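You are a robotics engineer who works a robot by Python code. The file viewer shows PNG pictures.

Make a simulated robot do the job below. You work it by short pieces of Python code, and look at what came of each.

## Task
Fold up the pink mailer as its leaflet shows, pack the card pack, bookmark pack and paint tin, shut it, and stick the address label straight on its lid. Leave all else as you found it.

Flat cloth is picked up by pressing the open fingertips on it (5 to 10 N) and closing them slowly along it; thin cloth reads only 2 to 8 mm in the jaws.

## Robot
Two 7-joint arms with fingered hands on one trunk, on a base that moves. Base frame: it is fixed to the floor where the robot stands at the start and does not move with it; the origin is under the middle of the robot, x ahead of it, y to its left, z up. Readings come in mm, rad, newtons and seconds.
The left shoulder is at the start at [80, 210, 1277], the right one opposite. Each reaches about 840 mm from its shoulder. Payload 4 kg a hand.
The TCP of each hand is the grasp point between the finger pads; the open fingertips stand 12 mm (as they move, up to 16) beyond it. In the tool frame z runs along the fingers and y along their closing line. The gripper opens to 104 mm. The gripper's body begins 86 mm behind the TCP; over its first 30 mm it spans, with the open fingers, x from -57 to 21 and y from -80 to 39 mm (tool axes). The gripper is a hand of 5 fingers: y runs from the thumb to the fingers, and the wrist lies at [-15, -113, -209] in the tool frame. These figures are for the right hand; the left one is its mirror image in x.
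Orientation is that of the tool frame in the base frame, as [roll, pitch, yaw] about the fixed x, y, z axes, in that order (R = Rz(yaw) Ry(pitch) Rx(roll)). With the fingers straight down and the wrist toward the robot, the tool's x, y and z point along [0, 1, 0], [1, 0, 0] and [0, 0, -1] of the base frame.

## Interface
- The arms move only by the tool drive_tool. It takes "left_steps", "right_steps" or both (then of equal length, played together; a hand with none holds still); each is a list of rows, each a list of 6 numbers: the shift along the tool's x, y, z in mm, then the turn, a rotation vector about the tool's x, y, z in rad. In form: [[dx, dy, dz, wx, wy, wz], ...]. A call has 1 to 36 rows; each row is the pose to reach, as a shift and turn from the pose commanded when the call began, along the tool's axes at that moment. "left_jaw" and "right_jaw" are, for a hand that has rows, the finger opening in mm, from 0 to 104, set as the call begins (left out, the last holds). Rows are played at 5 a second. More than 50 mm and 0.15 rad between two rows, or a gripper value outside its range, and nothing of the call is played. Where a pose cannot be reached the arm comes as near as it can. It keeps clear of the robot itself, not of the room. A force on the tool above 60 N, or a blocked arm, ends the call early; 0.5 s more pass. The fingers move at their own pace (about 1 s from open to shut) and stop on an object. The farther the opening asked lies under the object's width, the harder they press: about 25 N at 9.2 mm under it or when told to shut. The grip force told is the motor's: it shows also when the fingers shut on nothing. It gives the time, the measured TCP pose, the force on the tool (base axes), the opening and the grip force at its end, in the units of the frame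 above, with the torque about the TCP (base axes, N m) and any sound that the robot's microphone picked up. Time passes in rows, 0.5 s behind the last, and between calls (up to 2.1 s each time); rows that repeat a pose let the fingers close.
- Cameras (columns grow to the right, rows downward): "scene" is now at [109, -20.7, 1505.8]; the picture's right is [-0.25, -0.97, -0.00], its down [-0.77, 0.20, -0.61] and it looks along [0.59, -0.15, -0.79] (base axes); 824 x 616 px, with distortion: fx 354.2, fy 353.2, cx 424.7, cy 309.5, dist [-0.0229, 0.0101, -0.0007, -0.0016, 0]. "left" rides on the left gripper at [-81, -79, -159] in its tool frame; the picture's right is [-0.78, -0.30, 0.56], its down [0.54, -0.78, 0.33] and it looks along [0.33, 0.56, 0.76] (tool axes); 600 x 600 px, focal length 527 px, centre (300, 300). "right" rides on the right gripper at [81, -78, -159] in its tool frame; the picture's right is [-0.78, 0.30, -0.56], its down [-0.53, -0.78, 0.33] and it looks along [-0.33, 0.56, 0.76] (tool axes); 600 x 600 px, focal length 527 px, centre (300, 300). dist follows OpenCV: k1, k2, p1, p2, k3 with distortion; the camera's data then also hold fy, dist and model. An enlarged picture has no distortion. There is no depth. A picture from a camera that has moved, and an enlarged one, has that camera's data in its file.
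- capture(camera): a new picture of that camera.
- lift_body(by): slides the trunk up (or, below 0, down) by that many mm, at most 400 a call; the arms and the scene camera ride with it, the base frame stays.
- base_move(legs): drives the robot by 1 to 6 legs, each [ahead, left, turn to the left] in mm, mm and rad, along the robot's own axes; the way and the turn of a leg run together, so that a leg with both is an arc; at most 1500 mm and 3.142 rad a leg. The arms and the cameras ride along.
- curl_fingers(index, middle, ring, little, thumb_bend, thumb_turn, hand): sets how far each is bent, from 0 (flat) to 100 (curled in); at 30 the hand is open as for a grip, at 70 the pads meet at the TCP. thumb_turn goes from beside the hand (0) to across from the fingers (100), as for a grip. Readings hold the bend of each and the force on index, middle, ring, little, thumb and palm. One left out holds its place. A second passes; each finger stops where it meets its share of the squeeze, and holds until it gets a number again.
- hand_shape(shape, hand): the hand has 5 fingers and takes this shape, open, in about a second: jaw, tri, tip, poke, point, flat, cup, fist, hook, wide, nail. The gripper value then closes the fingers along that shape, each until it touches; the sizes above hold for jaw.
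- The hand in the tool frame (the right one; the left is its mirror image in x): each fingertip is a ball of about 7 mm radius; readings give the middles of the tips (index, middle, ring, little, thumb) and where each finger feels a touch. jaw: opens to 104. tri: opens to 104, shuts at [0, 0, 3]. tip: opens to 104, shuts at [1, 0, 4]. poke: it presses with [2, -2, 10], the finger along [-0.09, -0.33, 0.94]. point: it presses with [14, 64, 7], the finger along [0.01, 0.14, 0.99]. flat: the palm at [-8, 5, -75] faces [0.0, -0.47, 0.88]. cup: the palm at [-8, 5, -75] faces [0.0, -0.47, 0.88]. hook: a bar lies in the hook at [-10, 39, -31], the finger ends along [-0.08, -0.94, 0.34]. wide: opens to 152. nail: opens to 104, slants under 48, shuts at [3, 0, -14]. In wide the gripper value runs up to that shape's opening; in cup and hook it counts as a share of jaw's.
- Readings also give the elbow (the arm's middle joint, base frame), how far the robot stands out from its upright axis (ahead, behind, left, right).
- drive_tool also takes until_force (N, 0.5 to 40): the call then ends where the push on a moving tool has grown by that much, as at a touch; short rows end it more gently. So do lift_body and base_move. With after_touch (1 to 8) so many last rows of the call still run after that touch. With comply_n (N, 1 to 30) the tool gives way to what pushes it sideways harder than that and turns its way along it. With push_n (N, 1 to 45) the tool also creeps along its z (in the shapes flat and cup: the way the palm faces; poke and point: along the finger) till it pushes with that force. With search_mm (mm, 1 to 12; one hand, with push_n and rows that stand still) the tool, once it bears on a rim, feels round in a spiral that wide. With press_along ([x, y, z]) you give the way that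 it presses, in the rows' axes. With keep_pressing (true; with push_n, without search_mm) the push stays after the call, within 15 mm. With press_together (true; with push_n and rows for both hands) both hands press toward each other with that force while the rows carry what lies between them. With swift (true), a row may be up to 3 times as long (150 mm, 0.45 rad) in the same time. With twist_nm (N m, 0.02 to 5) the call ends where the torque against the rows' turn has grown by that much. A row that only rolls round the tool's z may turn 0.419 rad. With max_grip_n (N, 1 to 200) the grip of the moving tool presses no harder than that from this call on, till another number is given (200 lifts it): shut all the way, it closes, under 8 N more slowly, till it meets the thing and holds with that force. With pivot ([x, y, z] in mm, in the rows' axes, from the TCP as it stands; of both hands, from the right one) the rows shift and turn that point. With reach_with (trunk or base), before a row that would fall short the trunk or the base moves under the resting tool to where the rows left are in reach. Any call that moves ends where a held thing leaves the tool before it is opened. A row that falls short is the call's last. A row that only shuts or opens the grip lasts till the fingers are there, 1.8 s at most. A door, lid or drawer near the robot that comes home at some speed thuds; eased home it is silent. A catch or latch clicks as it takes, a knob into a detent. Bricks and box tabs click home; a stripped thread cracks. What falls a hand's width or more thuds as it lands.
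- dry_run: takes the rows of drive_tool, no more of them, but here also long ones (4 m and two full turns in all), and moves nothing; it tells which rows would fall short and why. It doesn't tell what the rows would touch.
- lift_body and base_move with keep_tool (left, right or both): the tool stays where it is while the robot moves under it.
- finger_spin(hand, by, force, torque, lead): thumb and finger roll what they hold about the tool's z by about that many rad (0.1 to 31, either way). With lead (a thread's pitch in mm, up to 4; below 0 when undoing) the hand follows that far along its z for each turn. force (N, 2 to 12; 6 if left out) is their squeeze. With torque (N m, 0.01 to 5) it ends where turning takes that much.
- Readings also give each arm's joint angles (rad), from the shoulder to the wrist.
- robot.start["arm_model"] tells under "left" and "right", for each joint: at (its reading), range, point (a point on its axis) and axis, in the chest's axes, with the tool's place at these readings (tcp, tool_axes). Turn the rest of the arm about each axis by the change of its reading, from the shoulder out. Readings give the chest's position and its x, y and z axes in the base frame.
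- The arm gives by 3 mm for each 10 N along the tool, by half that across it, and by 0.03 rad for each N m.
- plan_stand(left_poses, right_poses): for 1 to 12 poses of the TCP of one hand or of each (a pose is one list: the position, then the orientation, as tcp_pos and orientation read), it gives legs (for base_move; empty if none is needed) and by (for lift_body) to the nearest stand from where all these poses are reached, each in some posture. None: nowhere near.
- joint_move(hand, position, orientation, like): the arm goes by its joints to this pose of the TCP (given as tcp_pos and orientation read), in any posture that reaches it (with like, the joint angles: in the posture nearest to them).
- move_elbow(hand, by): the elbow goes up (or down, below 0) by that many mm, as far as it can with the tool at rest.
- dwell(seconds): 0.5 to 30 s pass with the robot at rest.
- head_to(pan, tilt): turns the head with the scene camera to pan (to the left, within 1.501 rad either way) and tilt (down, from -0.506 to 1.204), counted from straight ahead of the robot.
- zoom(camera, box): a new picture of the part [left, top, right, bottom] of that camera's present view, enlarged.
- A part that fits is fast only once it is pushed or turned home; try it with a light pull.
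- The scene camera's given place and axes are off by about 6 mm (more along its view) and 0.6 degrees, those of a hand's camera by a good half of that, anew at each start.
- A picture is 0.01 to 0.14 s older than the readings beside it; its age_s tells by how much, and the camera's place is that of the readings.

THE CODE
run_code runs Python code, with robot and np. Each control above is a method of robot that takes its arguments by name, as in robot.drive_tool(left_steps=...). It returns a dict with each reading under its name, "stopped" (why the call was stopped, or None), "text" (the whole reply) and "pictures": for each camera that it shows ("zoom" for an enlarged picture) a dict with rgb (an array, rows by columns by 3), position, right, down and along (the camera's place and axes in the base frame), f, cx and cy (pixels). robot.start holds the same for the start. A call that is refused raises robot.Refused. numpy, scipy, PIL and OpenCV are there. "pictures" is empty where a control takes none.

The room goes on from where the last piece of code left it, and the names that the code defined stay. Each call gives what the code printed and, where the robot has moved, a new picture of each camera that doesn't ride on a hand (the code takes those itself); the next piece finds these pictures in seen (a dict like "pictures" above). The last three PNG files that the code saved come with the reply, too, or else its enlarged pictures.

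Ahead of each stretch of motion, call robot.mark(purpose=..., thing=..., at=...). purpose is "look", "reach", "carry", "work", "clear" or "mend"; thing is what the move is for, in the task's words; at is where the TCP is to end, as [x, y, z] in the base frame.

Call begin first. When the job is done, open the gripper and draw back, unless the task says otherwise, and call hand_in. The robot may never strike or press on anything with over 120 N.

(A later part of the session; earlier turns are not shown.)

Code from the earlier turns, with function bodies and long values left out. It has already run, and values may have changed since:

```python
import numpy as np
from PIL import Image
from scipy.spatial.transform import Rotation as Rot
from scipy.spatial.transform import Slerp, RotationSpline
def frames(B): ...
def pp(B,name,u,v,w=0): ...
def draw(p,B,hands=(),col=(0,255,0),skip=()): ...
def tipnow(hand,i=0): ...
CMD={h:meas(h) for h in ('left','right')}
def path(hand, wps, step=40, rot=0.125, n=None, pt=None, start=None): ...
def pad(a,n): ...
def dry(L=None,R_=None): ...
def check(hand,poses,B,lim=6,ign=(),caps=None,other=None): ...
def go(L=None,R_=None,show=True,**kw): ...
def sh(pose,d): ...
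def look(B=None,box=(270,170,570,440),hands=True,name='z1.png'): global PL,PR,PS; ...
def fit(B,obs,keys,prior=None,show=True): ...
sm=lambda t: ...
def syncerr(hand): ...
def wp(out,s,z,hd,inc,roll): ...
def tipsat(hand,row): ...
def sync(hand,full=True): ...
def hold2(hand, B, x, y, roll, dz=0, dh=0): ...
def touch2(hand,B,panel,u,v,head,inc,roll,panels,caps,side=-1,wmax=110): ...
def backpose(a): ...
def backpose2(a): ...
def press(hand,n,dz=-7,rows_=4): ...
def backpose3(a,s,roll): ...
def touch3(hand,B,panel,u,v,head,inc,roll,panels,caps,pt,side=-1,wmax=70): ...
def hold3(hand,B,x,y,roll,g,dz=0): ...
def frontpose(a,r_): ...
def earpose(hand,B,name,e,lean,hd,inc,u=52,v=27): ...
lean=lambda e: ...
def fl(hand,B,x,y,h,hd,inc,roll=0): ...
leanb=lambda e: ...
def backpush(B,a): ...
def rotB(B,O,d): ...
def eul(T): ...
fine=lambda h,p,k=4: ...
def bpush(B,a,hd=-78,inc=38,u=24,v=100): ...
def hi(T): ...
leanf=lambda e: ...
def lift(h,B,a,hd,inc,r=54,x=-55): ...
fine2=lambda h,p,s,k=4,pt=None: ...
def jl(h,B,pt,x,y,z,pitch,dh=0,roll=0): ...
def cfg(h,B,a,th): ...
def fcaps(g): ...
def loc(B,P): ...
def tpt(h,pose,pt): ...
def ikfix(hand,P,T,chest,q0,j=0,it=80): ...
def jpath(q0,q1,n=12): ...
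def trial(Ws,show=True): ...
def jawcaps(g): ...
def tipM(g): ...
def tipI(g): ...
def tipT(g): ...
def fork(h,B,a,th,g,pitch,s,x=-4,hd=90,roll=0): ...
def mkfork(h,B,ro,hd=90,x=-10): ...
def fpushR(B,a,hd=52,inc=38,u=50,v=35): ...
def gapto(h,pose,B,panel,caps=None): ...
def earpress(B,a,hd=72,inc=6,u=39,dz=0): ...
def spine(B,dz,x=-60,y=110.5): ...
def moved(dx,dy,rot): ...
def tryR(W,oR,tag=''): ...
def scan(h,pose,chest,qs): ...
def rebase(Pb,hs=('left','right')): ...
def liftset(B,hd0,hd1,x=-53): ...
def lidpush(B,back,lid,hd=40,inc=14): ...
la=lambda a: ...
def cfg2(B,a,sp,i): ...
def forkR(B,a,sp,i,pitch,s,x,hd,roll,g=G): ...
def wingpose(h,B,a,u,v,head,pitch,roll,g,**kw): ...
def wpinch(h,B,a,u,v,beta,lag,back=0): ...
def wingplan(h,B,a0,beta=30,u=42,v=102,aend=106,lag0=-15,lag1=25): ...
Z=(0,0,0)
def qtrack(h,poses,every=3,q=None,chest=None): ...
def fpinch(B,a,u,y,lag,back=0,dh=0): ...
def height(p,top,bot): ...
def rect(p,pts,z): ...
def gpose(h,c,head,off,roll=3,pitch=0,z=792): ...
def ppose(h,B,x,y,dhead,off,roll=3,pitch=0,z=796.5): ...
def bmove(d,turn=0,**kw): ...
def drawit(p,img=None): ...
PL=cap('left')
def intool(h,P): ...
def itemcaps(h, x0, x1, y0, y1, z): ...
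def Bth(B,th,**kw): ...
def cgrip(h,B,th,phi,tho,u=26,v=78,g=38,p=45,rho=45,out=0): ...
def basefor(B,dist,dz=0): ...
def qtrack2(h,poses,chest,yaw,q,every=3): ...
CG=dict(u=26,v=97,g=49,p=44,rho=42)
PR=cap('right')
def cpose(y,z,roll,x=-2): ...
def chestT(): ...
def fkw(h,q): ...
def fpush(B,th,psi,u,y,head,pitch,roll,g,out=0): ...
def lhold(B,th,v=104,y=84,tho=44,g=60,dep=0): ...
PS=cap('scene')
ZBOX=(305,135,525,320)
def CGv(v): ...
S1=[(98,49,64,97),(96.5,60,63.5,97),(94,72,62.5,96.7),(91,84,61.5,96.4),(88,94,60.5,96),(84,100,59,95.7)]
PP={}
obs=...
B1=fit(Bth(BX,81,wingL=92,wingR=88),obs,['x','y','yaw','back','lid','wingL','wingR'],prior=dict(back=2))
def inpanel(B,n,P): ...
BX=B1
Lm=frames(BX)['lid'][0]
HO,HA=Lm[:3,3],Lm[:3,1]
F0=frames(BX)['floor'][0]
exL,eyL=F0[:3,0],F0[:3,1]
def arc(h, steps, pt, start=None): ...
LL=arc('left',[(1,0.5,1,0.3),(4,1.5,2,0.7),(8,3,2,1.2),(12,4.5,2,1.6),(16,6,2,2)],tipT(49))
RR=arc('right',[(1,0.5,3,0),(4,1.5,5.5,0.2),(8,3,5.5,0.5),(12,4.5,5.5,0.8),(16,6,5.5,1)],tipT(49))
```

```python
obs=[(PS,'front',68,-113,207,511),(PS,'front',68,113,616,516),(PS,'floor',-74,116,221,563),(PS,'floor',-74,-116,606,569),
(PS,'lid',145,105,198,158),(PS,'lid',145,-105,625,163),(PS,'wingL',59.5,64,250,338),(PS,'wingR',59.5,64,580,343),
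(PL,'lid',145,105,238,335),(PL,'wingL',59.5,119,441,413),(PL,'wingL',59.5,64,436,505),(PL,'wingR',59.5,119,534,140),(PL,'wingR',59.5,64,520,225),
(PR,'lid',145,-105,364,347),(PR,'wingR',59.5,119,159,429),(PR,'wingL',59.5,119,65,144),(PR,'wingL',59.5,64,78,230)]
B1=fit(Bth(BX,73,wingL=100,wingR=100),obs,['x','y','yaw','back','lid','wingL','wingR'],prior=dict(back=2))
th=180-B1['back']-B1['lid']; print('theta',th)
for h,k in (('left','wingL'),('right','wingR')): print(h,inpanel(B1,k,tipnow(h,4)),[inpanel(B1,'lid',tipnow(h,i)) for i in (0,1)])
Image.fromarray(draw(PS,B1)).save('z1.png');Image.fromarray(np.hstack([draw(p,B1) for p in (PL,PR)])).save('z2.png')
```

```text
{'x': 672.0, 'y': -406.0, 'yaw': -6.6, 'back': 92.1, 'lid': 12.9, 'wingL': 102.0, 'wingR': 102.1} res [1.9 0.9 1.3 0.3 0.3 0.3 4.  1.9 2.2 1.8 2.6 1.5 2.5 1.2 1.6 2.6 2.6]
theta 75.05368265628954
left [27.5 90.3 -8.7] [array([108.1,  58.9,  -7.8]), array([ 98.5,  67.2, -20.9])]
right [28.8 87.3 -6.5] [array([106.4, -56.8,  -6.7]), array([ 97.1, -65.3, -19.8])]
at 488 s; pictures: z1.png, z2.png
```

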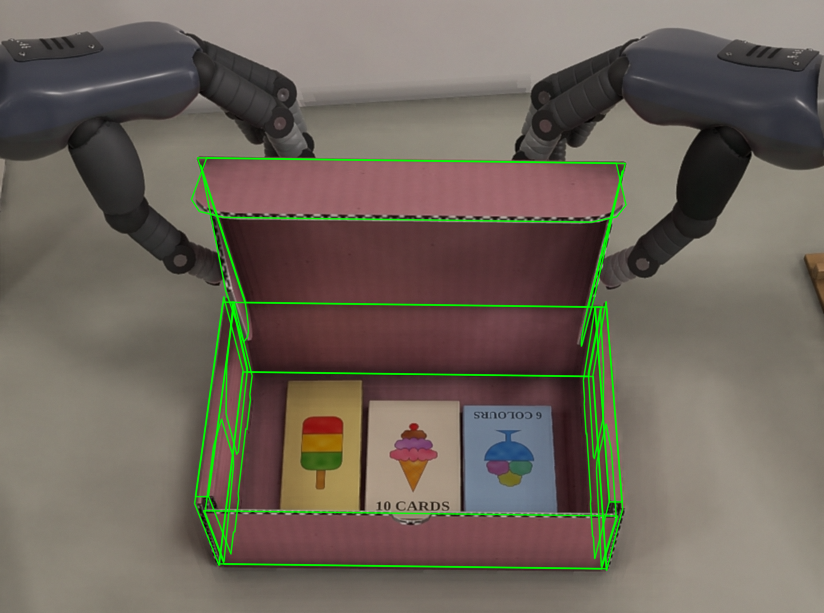

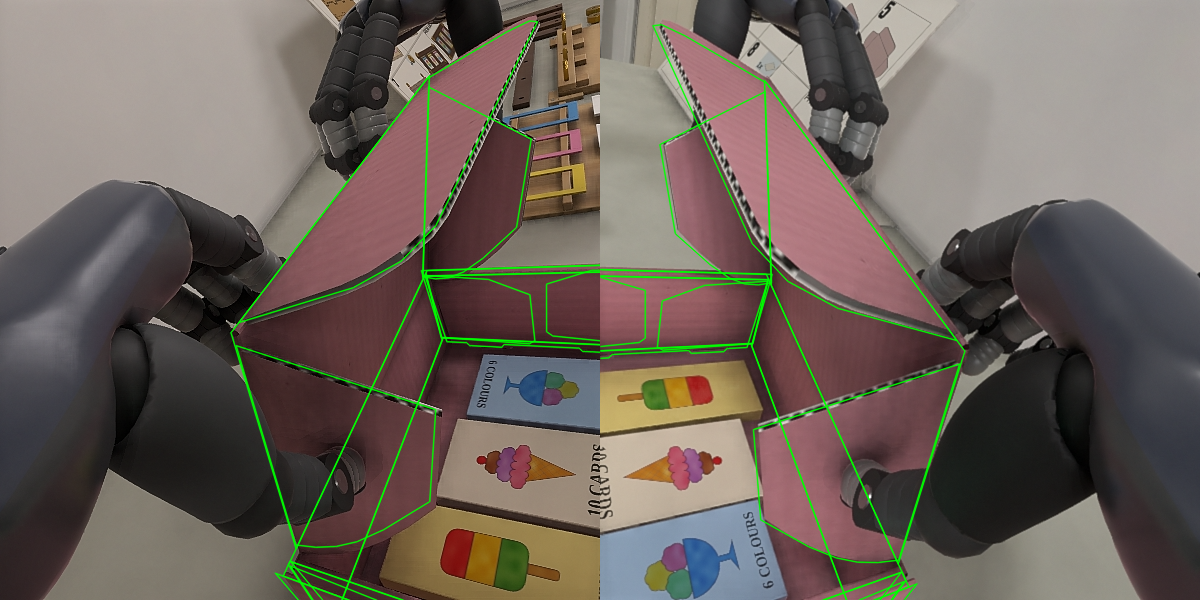

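```python
BX=fit(dict(B1,back=90.5),obs,['x','y','yaw','lid','wingL','wingR']); th0=180-BX['back']-BX['lid']; print(th0)
Lm=frames(BX)['lid'][0]; HO,HA=Lm[:3,3],Lm[:3,1]
st=[((th0-40)*t,10*t,-0.7*t,1.5*t) for t in np.linspace(0,1,9)[1:]]
LL=arc('left',st,tipI(48)); RR=arc('right',st,tipI(48))
for h,p in (('left',LL),('right',RR)): check(h,p,[Bth(BX,th0-s[0]) for s in st],lim=8,caps=jawcaps(48))
robot.mark(purpose='work',thing='lid of the pink mailer',at=list(map(float,RR[-1][0])))
r=go(LL,RR)
look(Bth(BX,40,wingL=99,wingR=99),(320,165,520,333))
```

```text
{'x': 671.5, 'y': -405.9, 'yaw': -6.6, 'lid': 14.9, 'wingL': 101.8, 'wingR': 101.9} res [1.9 1.  1.5 0.4 0.2 0.1 3.9 1.5 2.3 2.1 3.3 2.  3.6 1.4 1.2 2.2 2.6]
74.64288574015038
left 8 rows; near: {('tip', 'lid'): (-1.8, 5), ('fing', 'lid'): (7.2, 0), ('ttip', 'wingL'): (-1.0, 0)} 
right 8 rows; near: {('tip', 'lid'): (-2.5, 1), ('fing', 'lid'): (6.5, 0), ('ttip', 'wingR'): (-4.6, 0), ('thumb', 'wingR'): (4.4, 0)} 
t 489.9 stopped: None
left [670.1, -317.7, 911.2] [2.599, 0.154, 0.373] F [0.5, 2.0, 1.0] gap 49.0 ff [0.2, 0.0, 0.1, 0.0, 2.3, 0.0]
right [648.9, -486.3, 910.4] [2.602, -0.157, 2.533] F [0.8, -2.5, 2.1] gap 49.6 ff [1.2, 0.0, 0.0, 0.0, 2.3, 0.0]
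  > left_touch: [-, -, -, -, [-2.0, -27.1, 6.1]]
  > right_touch: [[10.7, 28.4, 6.7], -, -, -, [2.1, -28.0, 6.0]]
  > left joints allow a turn about the tool's z of: [2.443, -2.269]
  > right joints allow a turn about the tool's z of: [3.316, -2.443]
  left tip [ 678.4 -346.   924.6] err 2.4 q [0.67, 0.55, -0.67, 1.5, 1.39, -1.3, -0.89]
  right tip [ 661.9 -459.3  924.5] err 1.4 q [0.96, 0.8, -1.28, 1.54, 1.69, -0.93, -0.83]
at 490 s; pictures: scene, z1.png, z2.png
```

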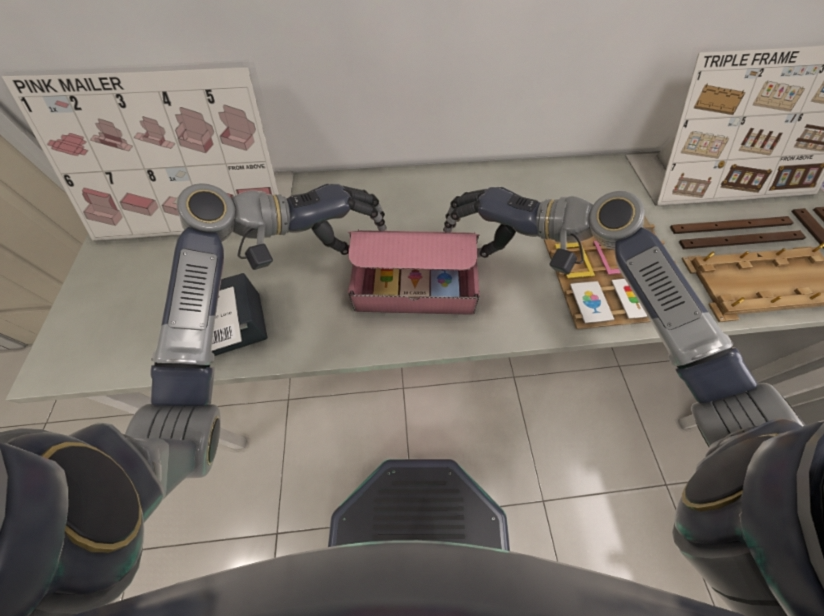

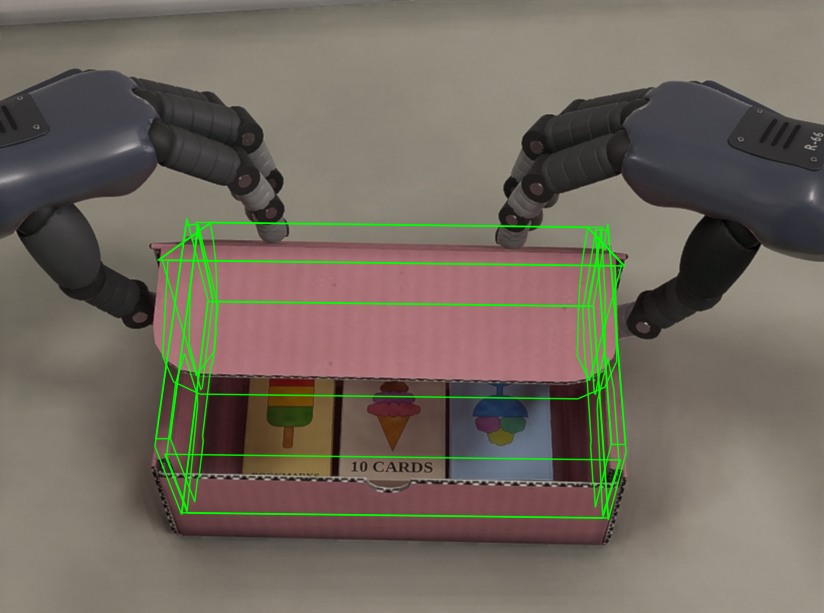

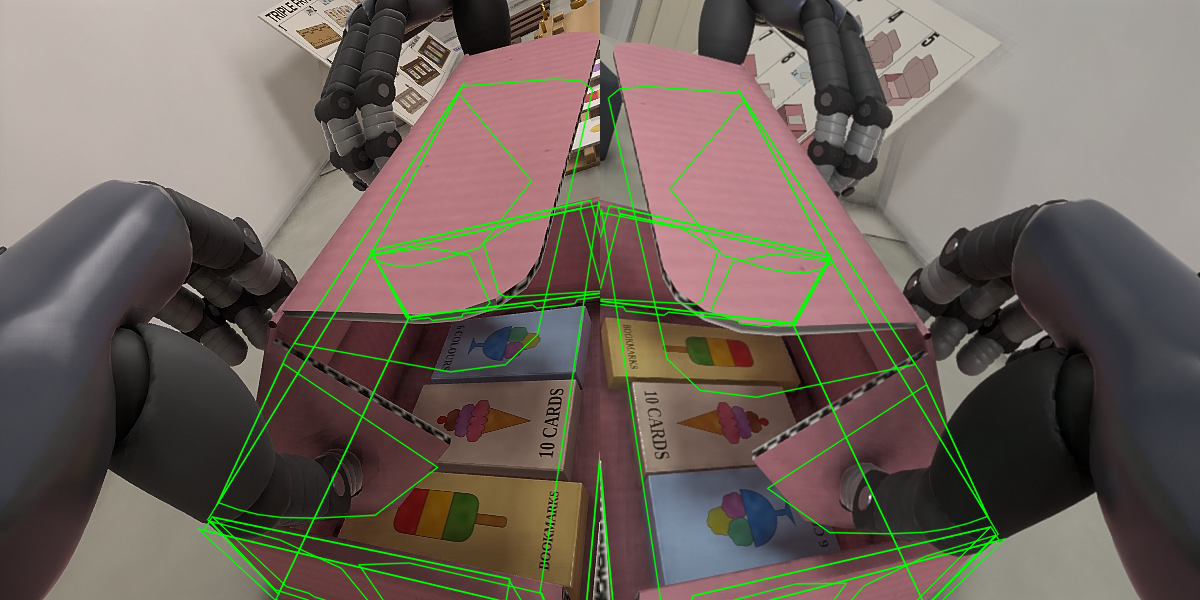

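```python
obs=[(PS,'front',68,-113,162,473),(PS,'front',68,113,619,482),(PS,'floor',-74,116,177,533),(PS,'floor',-74,-116,607,543),
(PS,'lid',145,105,151,246),(PS,'lid',145,-105,627,256),(PS,'flap',62.5,83,203,374),(PS,'flap',62.5,-83,571,383),
(PL,'lid',145,105,272,323),(PL,'wingL',59.5,119,449,441),(PL,'lid',145,-105,462,56),
(PR,'lid',145,-105,328,335),(PR,'wingR',59.5,119,153,454),(PR,'lid',145,105,148,68)]
B1=fit(Bth(dict(BX,x=BX['x']-15),46,wingL=100,wingR=100),obs,['x','y','yaw','back','lid','wingL','wingR','flap','front'],prior=dict(back=2,front=1.5))
th=180-B1['back']-B1['lid']; print('theta',th)
for h,k in (('left','wingL'),('right','wingR')): print(h,inpanel(B1,k,tipnow(h,4)),[inpanel(B1,'lid',tipnow(h,i)) for i in (0,1)],np.round(loc(B1,tipnow(h,4))))
Image.fromarray(draw(PS,B1)).save('z1.png');Image.fromarray(np.hstack([draw(p,B1) for p in (PL,PR)])).save('z2.png')
```

```text
{'x': 657.7, 'y': -403.9, 'yaw': -7.2, 'back': 90.9, 'lid': 42.5, 'wingL': 99.3, 'wingR': 100.5, 'flap': 58.3, 'front': 85.9} res [1.2 0.6 0.1 0.5 0.6 0.7 5.8 3.8 0.9 1.  1.6 2.2 0.6 2.8]
theta 46.560579940426
left [ 33.8  89.3 -10. ] [array([94.5, 60.1, -7.2]), array([ 82.7,  67.8, -16.3])] [-14. 109. 109.]
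right [34.1 88.6 -7.1] [array([ 95.9, -54.4,  -5.6]), array([ 82.3, -62.8, -15. ])] [ -13. -105.  108.]
at 490 s; pictures: z1.png, z2.png
```

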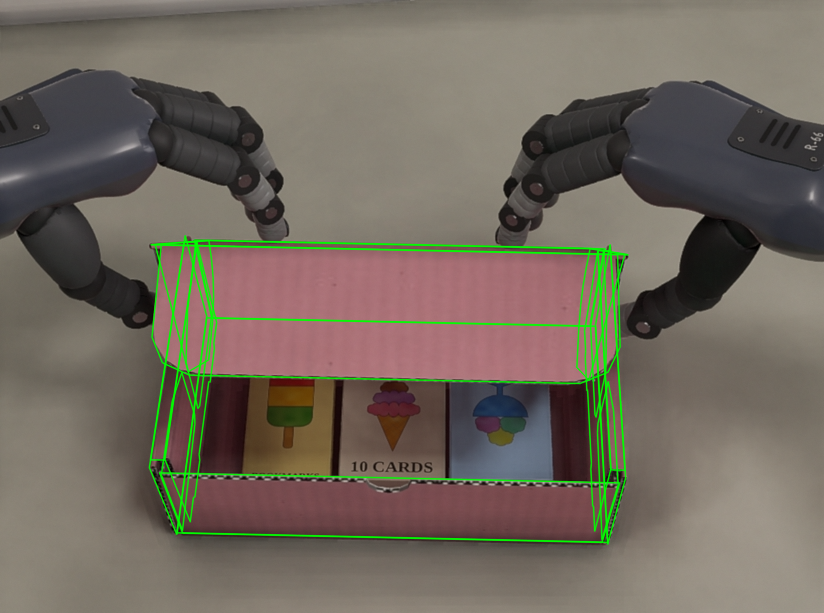

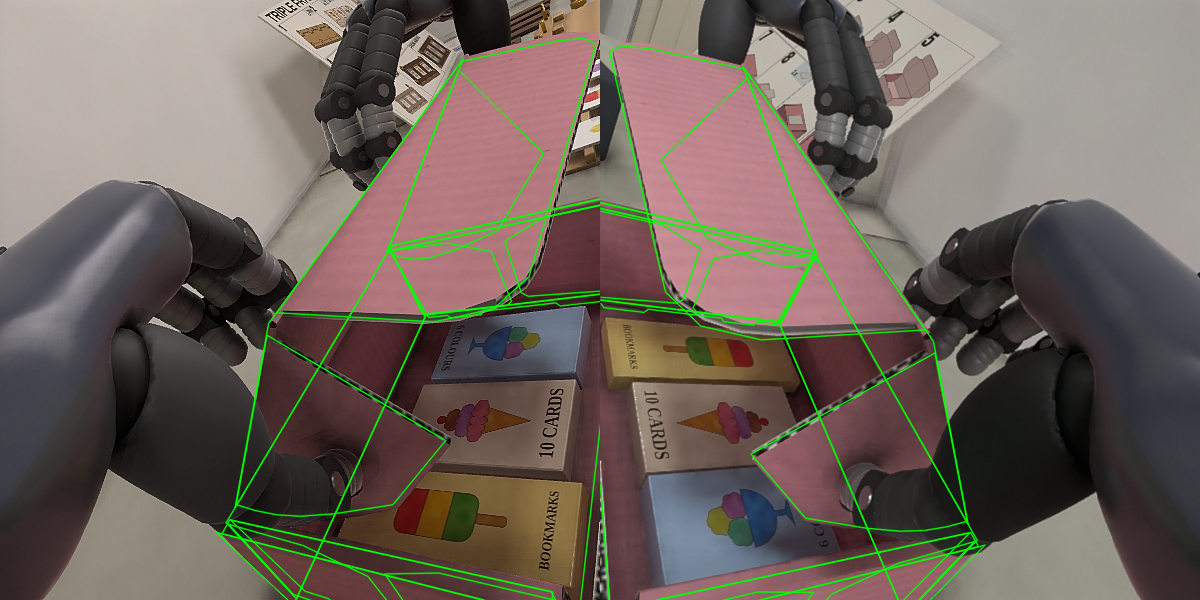

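```python
BX=dict(B1,back=90.5,lid=B1['lid']+0.4); th0=180-BX['back']-BX['lid']
Lm=frames(BX)['lid'][0]; HO,HA=Lm[:3,3],Lm[:3,1]; F0=frames(BX)['floor'][0]; exL,eyL=F0[:3,0],F0[:3,1]
def regap(h,pose,g0,g1): return (pose[0]+pose[1]@(np.array(tipI(g0))-np.array(tipI(g1))),pose[1])
st=[(3,1,2,0.7),(6.5,2,2,1.5),(9.5,3,0,2),(9.5,3,-9,2),(9.5,3,-19,2)]
LL=arc('left',st,tipI(54),regap('left',CMD['left'],49,54)); RR=arc('right',st,tipI(54),regap('right',CMD['right'],49,54))
B37=Bth(BX,37,wingL=86,wingR=86)
FP=dict(u=36,y=-3,head=30,pitch=-29,roll=0,g=54)
pre=fpush(BX,37,59,out=8,**FP)
sl=Slerp([0,1],Rot.from_matrix([RR[-1][1],pre[1]]))
w1=(RR[-1][0]+[-8,-6,40],sl(0.25).as_matrix()); w2=(pre[0]-eyL*45+[0,0,14],sl(0.7).as_matrix())
R2=path('right',[w1,w2,pre],step=30,pt=Z,start=RR[-1])
check('right',R2,B37,lim=14,caps=jawcaps(54),other=LL[-1]+(jawcaps(54),)); check('left',LL[-1:],B37,lim=14,caps=jawcaps(54))
print([np.round(loc(BX,tpt('left',LL[-1],p))) for p in (tipI(54),tipT(54))])
RR2=RR+R2; dry(pad(LL,len(RR2)),RR2)
```

```text
right 7 rows; near: {('ttip', 'lid'): (4.9, 2), ('ttip', 'flap'): (4.0, 2), ('ttip', 'wingR'): (8.4, 2)} ('other hand', (52, 'tip', 'fing', 6))
left 1 rows; near: {('tip', 'lid'): (-3.9, 0), ('fing', 'lid'): (9.1, 0), ('ttip', 'wingL'): (13.1, 0)} 
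[array([  0.,  77., 129.]), array([-26., 130.,  92.])]
every row is in reach
left fingertips at the last pose, as now bent (base frame): [[667.0, -325.0, 910.0], [683.0, -319.0, 908.0], [697.0, -312.0, 910.0], [710.0, -302.0, 920.0], [649.0, -273.0, 876.0]]
right fingertips at the last pose, as now bent (base frame): [[628.0, -368.0, 972.0], [635.0, -384.0, 972.0], [639.0, -400.0, 975.0], [641.0, -415.0, 987.0], [578.0, -396.0, 941.0]]
at 490 s; pictures: scene
```

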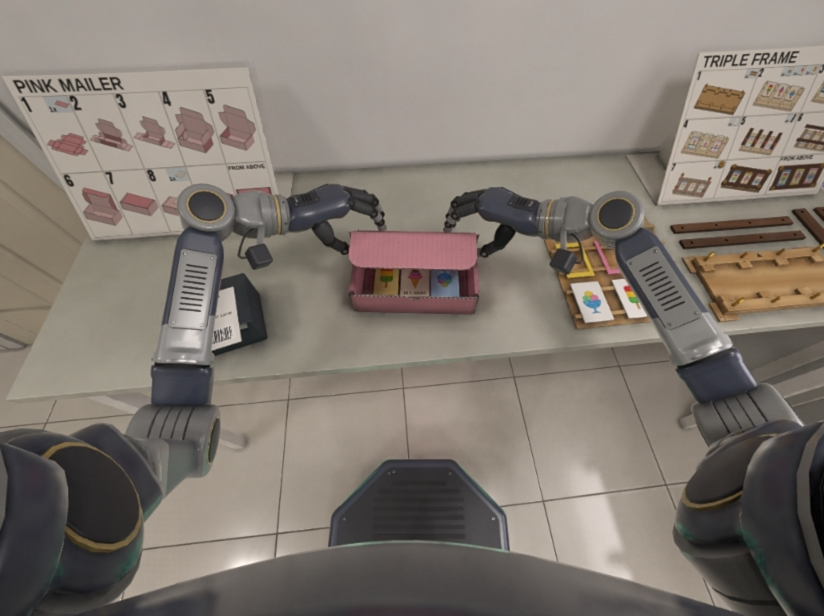

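```python
w1=(RR[-1][0]+[-8,-10,50],sl(0.25).as_matrix()); w2=(pre[0]-eyL*50+[0,0,22],sl(0.7).as_matrix())
R2=path('right',[w1,w2,pre],step=30,pt=Z,start=RR[-1])
check('right',R2,B37,lim=14,caps=jawcaps(54))
RR2=RR+R2
robot.mark(purpose='work',thing='lid and front flap of the pink mailer',at=list(map(float,pre[0])))
r=go(pad(LL,len(RR2)),RR2,left_jaw=54,right_jaw=54)
look(B37,(320,175,520,343))
```

```text
right 7 rows; near: {('ttip', 'lid'): (9.2, 2), ('ttip', 'flap'): (7.5, 6), ('ttip', 'wingR'): (13.0, 2)} 
t 493.4 stopped: None
left [661.8, -296.1, 896.4] [2.575, 0.11, 0.37] F [1.5, -0.3, 2.6] gap 53.2 ff [1.9, 0.0, 0.0, 0.1, 0.0, 0.1]
right [605.3, -382.9, 960.4] [2.638, 0.0, 1.969] F [-0.9, -0.3, 0.9] gap 53.7 ff [0.0, 0.1, 0.0, 0.1, 1.0, 0.0]
  > left_touch: [[-9.7, 30.2, 7.1], -, -, -, -]
  > right_touch: [-, -, -, -, [-6.2, -38.3, 11.4]]
  > left joints allow a turn about the tool's z of: [2.443, -2.443]
  > right joints allow a turn about the tool's z of: [3.84, -4.189]
  left tip [ 669.4 -326.3  911.8] err 1.5 q [0.74, 0.48, -0.65, 1.51, 1.4, -1.34, -1.0]
  right tip [ 632.7 -364.7  973.6] err 3.5 q [0.6, 0.58, -1.34, 2.1, 0.07, -1.14, 0.56]
at 493 s; pictures: scene, z1.png, z2.png
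```

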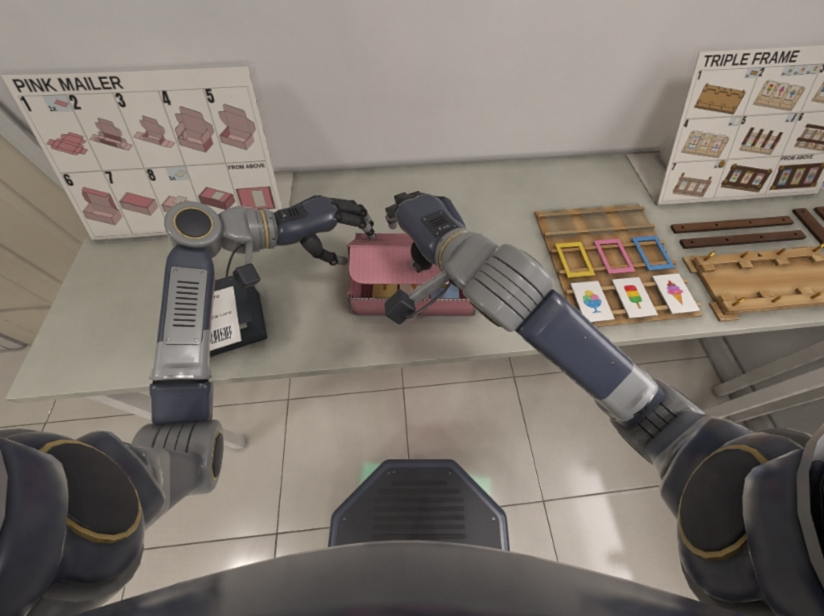

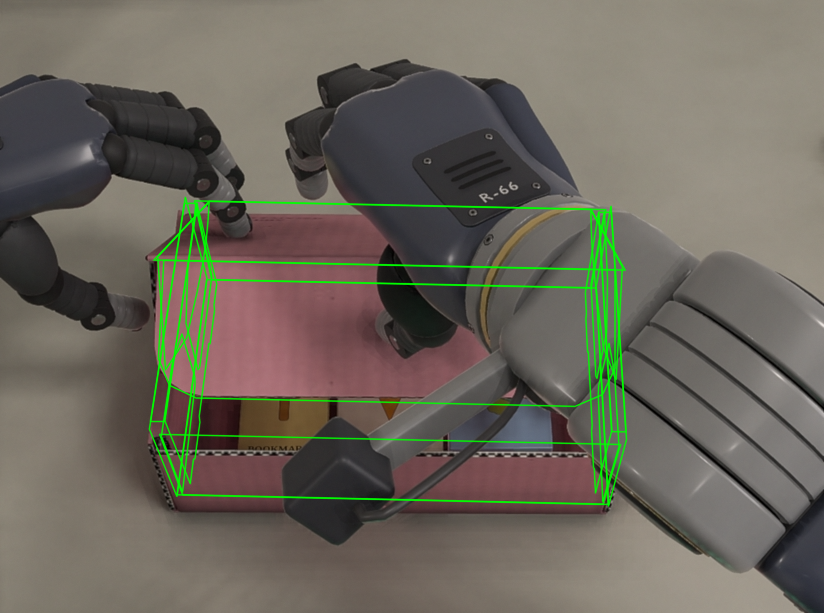

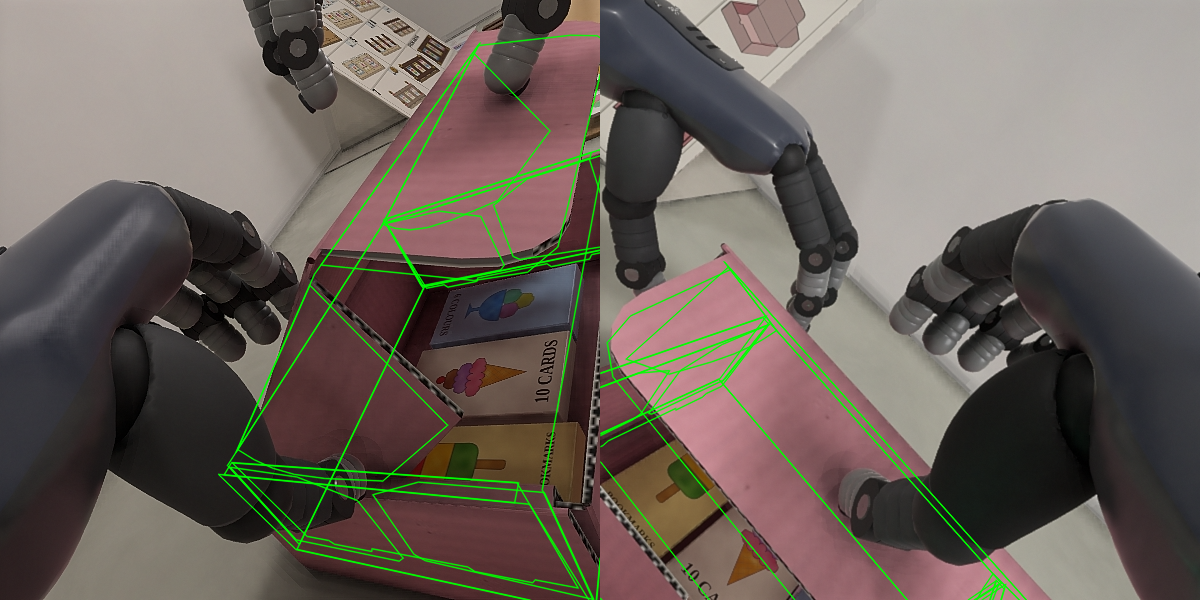

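```python
obs=[(PS,'front',68,-113,158,450),(PS,'floor',-74,116,175,509),(PS,'floor',-74,-116,609,513),
(PS,'lid',145,105,147,258),(PS,'flap',62.5,83,200,396),(PS,'lid',0,105,179,213),
(PL,'lid',145,105,310,254),(PL,'wingL',59.5,119,460,415),(PL,'front',68,-113,585,503),
(PR,'lid',145,105,125,246)]
B1=fit(Bth(dict(BX,x=BX['x']-6),40,wingL=87,wingR=87),obs,['x','y','yaw','back','lid','wingL','flap','front'],prior=dict(back=1.5,front=1.5))
th=180-B1['back']-B1['lid']; print('theta',th)
print(inpanel(B1,'lid',tipnow('left',0)),inpanel(B1,'flap',tipnow('right',4)),np.round(loc(B1,tipnow('left',4))))
Image.fromarray(draw(PS,B1)).save('z1.png');Image.fromarray(np.hstack([draw(p,B1) for p in (PL,PR)])).save('z2.png')
```

```text
{'x': 650.8, 'y': -400.5, 'yaw': -5.8, 'back': 90.4, 'lid': 48.9, 'wingL': 84.1, 'flap': 82.4, 'front': 85.4} res [ 1.8  1.5  1.1  0.9  0.9 11.1  0.3  0.8  2.8  0.9]
theta 40.703171359110605
[87.  75.7 -5.4] [ 29.7  -1.1 -21.6] [-14. 128.  92.]
at 493 s; pictures: z1.png, z2.png
```

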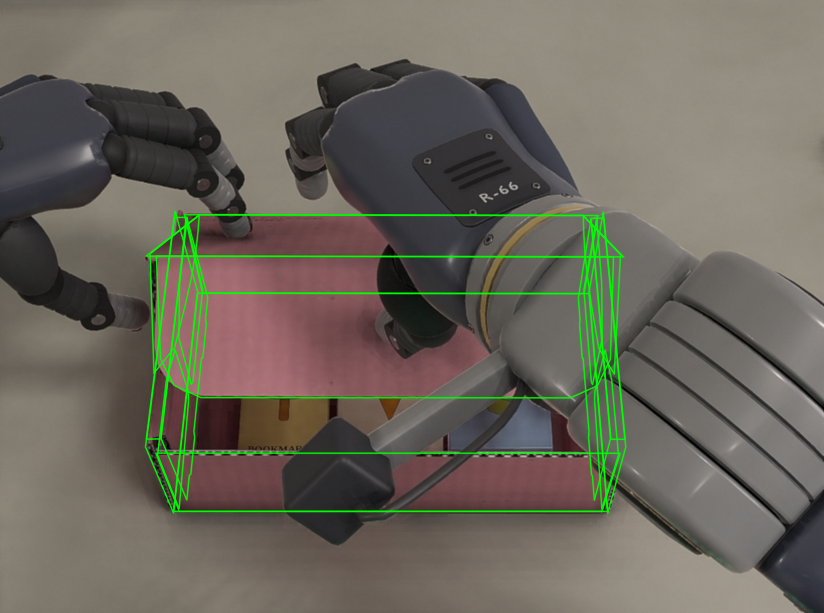

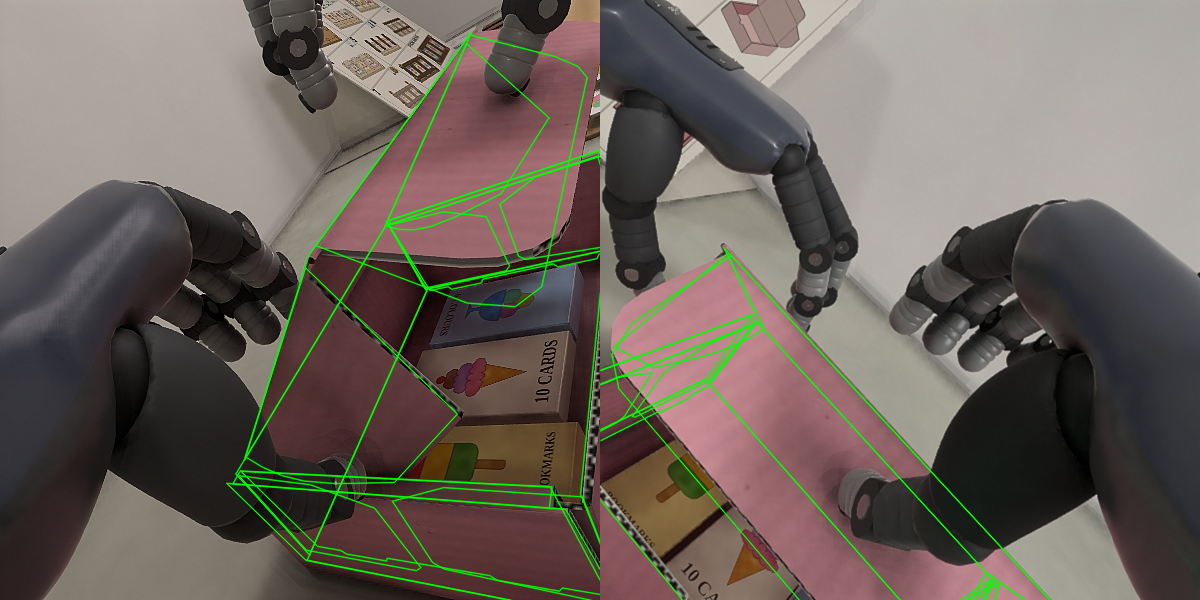

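```python
BX=dict(B1,flap=60,wingR=85); th0=180-BX['back']-BX['lid']
Lm=frames(BX)['lid'][0]; HO,HA=Lm[:3,3],Lm[:3,1]; F0=frames(BX)['floor'][0]; exL,eyL=F0[:3,0],F0[:3,1]
print(inpanel(BX,'flap',tipnow('right',4)),np.round(tipnow('right',4)-tpt('right',CMD['right'],tipT(54)),1))
seq=[(40.3,66,34),(39.6,75,35),(38.8,84,36),(37.8,93,37),(36.6,101,38),(35.3,108,38)]
FP=dict(y=-2,head=29,pitch=-29,roll=0,g=54)
RR=[fpush(BX,t,s,u,out=-1.5,**FP) for t,s,u in seq]
LL=arc('left',[(th0-t,0,0,0) for t,s,u in seq],tipI(54))
print(np.round(CMD['right'][0]),[np.round(p[0]).tolist() for p in RR])
check('right',RR,[Bth(BX,t,flap=s) for t,s,u in seq],lim=12,caps=jawcaps(54),other=[p+(jawcaps(54),) for p in LL])
robot.mark(purpose='work',thing='front flap of the pink mailer lid',at=list(map(float,RR[-1][0])))
r=go(LL,RR)
look(Bth(BX,35.3,flap=107),(320,175,520,343))
```

```text
[35.6 -1.1 -8.7] [2.2 2.3 1.5]
[ 603. -385.  960.] [[607.0, -384.0, 956.0], [607.0, -384.0, 949.0], [608.0, -384.0, 941.0], [609.0, -384.0, 933.0], [612.0, -384.0, 926.0], [614.0, -385.0, 920.0]]
right 6 rows; near: {('ttip', 'flap'): (-1.8, 5), ('tip', 'lid'): (8.8, 5)} ('other hand', (32, 'tip', 'fing', 5))
t 495.1 stopped: None
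left [654.5, -296.0, 890.4] [2.575, 0.11, 0.37] F [0.9, 1.0, 0.6] gap 53.4 ff [1.1, 0.0, 0.1, 0.0, 0.1, 0.0]
right [615.0, -384.6, 921.4] [2.643, 0.0, 1.976] F [-2.0, 0.2, 2.2] gap 54.9 ff [0.0, 0.0, 0.1, 0.0, 2.7, 0.0]
  > left_touch: [[-7.9, 29.9, 8.3], -, -, -, -]
  > right_touch: [-, -, -, -, [-5.1, -37.4, 10.9]]
  > left joints allow a turn about the tool's z of: [2.443, -2.443]
  > right joints allow a turn about the tool's z of: [1.571, -0.873]
  left tip [ 662.1 -326.2  905.8] err 1.3 q [0.75, 0.46, -0.66, 1.52, 1.39, -1.34, -1.02]
  right tip [ 642.4 -366.2  934.5] err 1.2 q [0.72, 0.5, -1.46, 2.02, 0.03, -0.98, 0.52]
at 495 s; pictures: scene, z1.png, z2.png
```

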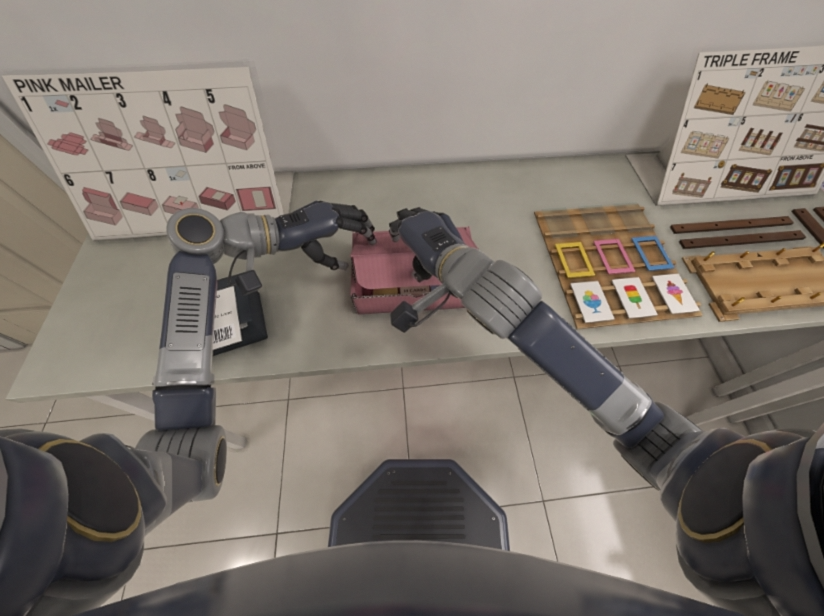

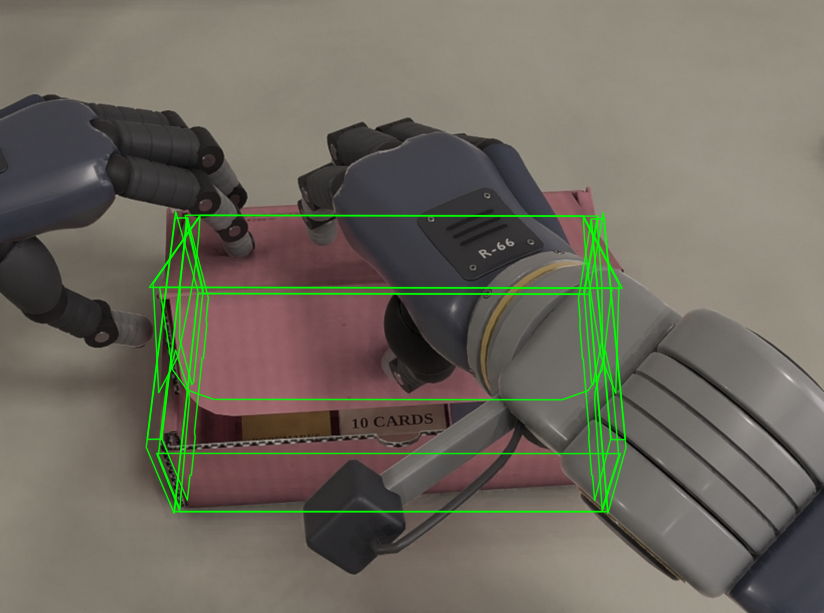

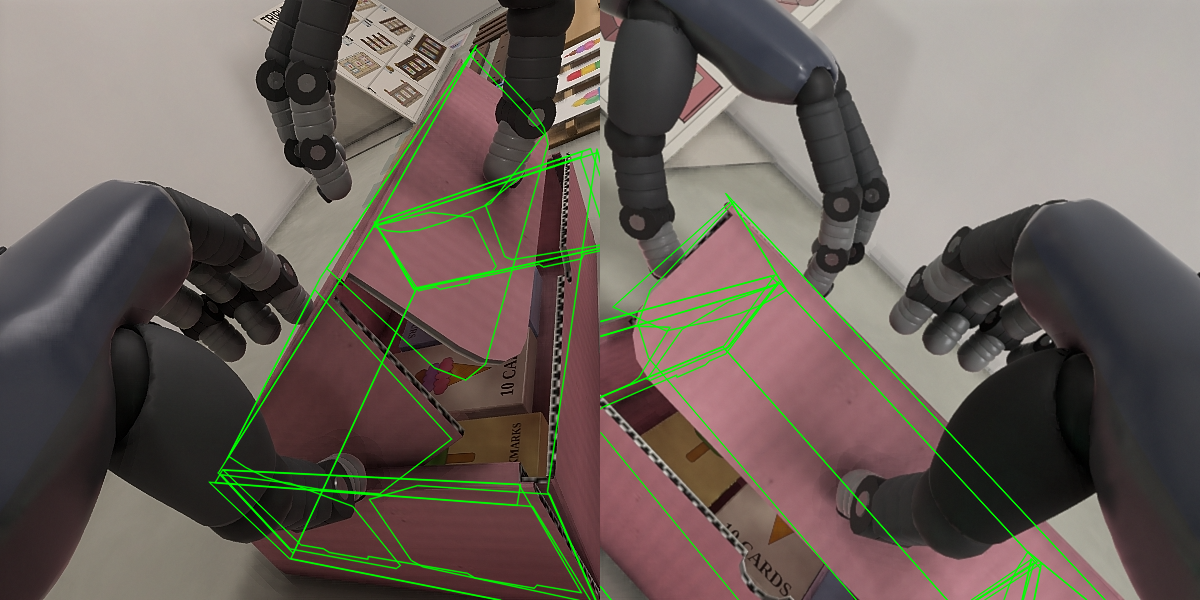

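```python
Image.fromarray(PS['rgb']).save('z1.png');Image.fromarray(PL['rgb']).resize((1000,1000)).save('z2.png');Image.fromarray(PR['rgb']).resize((1000,1000)).save('z3.png')
```

```text
at 495 s; pictures: z1.png, z2.png, z3.png
```

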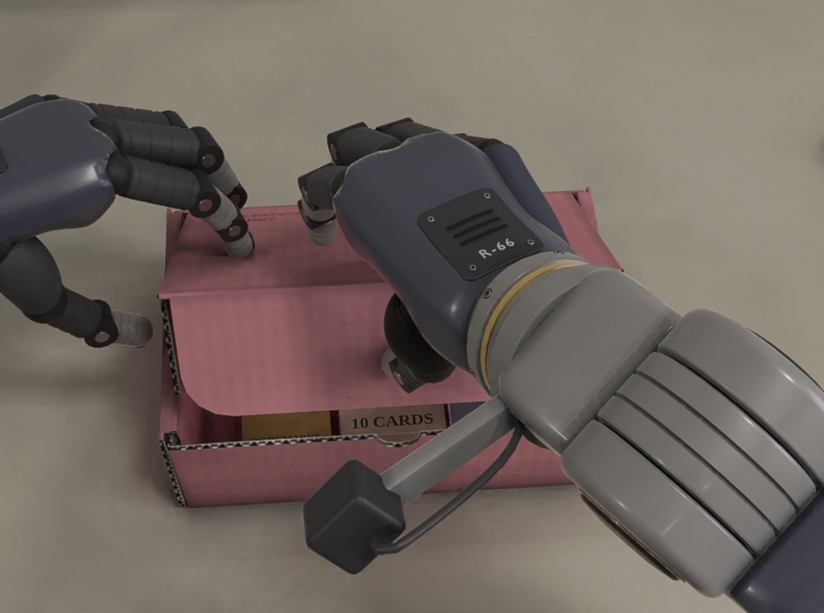

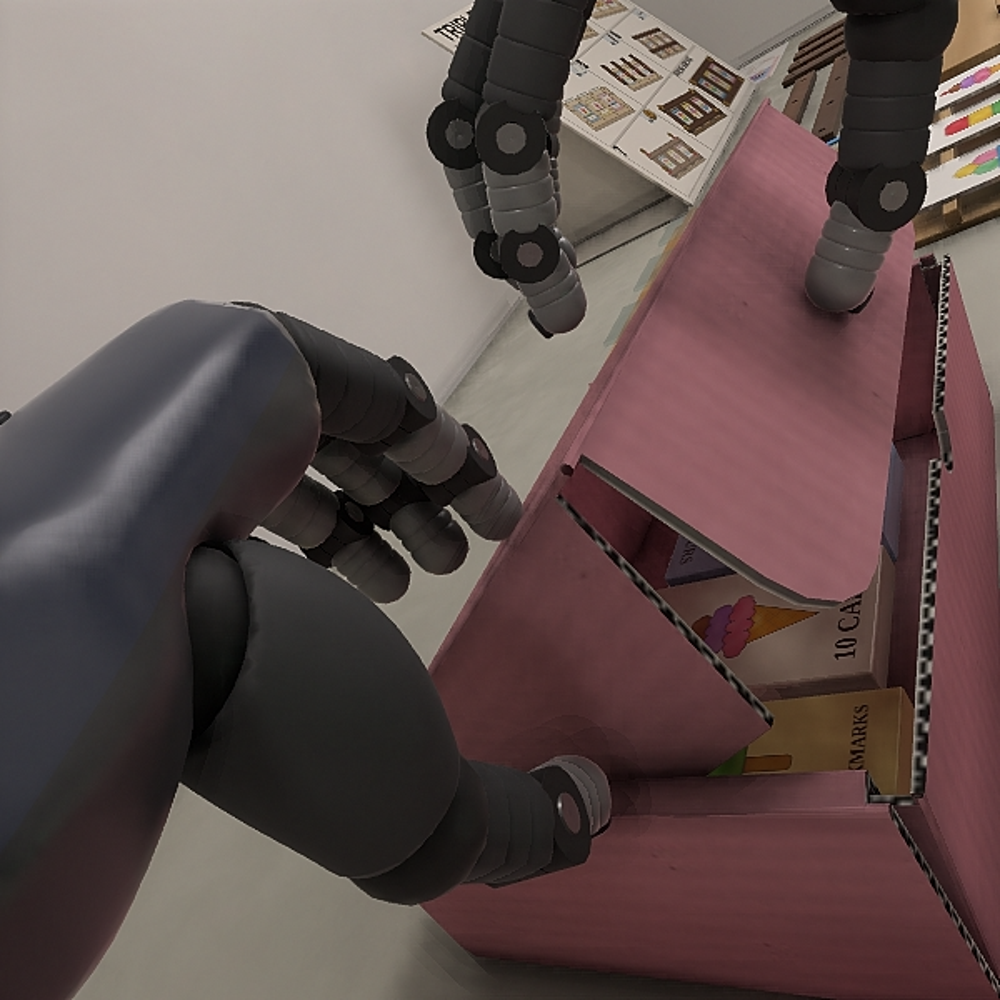

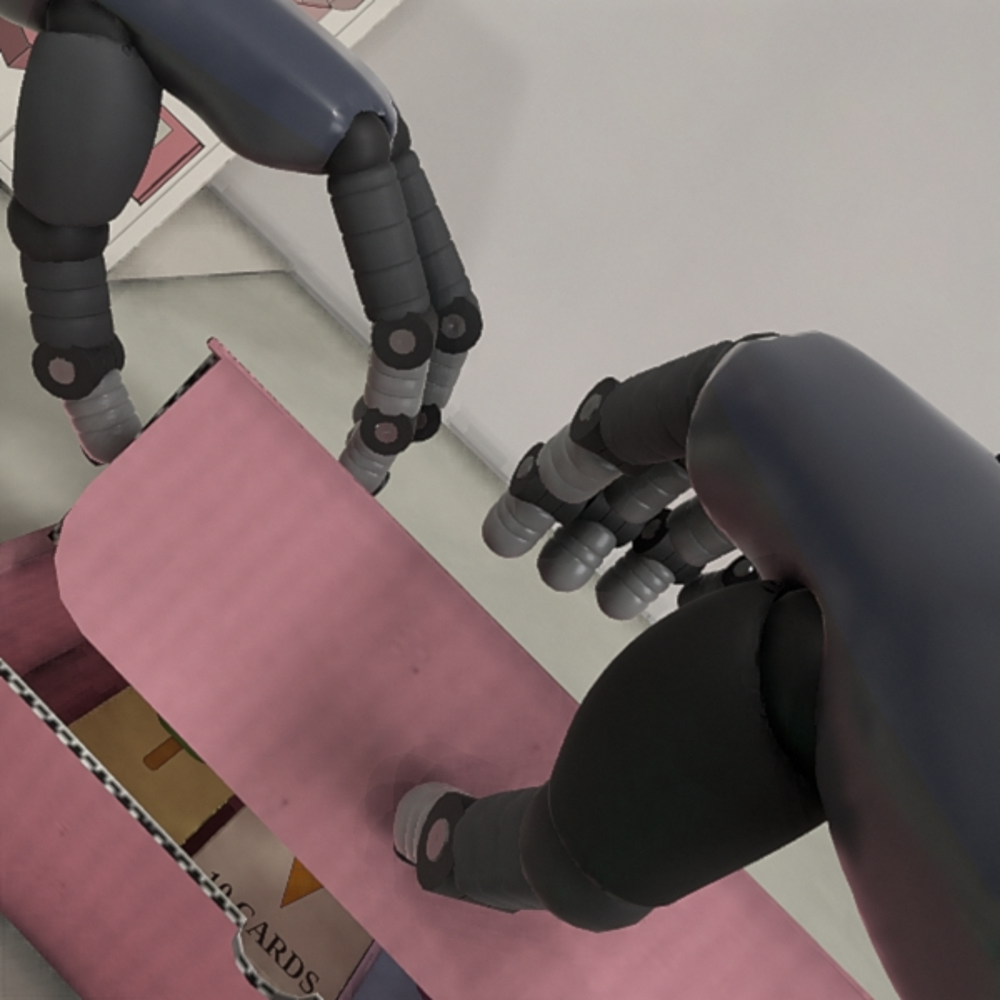

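```python
k=0.6
obs=[(PS,'front',68,-113,172,448),(PS,'floor',-74,116,184,505),(PS,'front',68,0,400,435),(PS,'back',68,-113,589,190),(PS,'back',68,113,170,211),
(PS,'lid',145,105,161,296),(PS,'flap',62.5,83,232,415),
(PL,'lid',145,105,568*k,468*k),(PL,'lid',145,-105,768*k,100*k),(PL,'wingL',59.5,119,772*k,722*k),(PL,'front',68,-113,917*k,797*k),(PL,'front',68,113,946*k,258*k),(PL,'flap',62.5,83,868*k,588*k),
(PR,'lid',145,105,212*k,343*k),(PR,'flap',62.5,83,80*k,630*k)]
B1=fit(Bth(dict(BX,x=BX['x']+9,yaw=-3),34,flap=90),obs,['x','y','yaw','back','lid','wingL','flap','front'],prior=dict(back=1.5,front=1.5))
th=180-B1['back']-B1['lid']; print('theta',th)
print(inpanel(B1,'lid',tipnow('left',0)),inpanel(B1,'flap',tipnow('right',4)),[inpanel(B1,'lid',tipnow('right',i)) for i in range(3)],np.round(loc(B1,tipnow('left',4))))
print('flap tip',np.round(loc(B1,pp(B1,'flap',62.5,0,0))),'wall top',np.round(loc(B1,pp(B1,'front',68,0,0))))
Image.fromarray(draw(PS,B1)).save('z1.png');Image.fromarray(np.hstack([draw(p,B1) for p in (PL,PR)])).save('z2.png')
```

```text
{'x': 660.9, 'y': -402.3, 'yaw': -2.0, 'back': 91.4, 'lid': 55.6, 'wingL': 86.2, 'flap': 96.3, 'front': 84.6} res [1.4 1.5 1.3 2.2 4.8 0.2 3.  1.  1.4 0.9 2.5 0.6 2.4 2.2 3. ]
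theta 33.016616106158
[91.7 76.1 -5.8] [36.3  3.3 -9.6] [array([122.7,  35.4, -19.8]), array([117.1,  19.6, -23.1]), array([114.9,   4.8, -29.1])] [-23. 130.  86.]
flap tip [-77.   0.  91.] wall top [-80.  -0.  68.]
at 495 s; pictures: z1.png, z2.png
```

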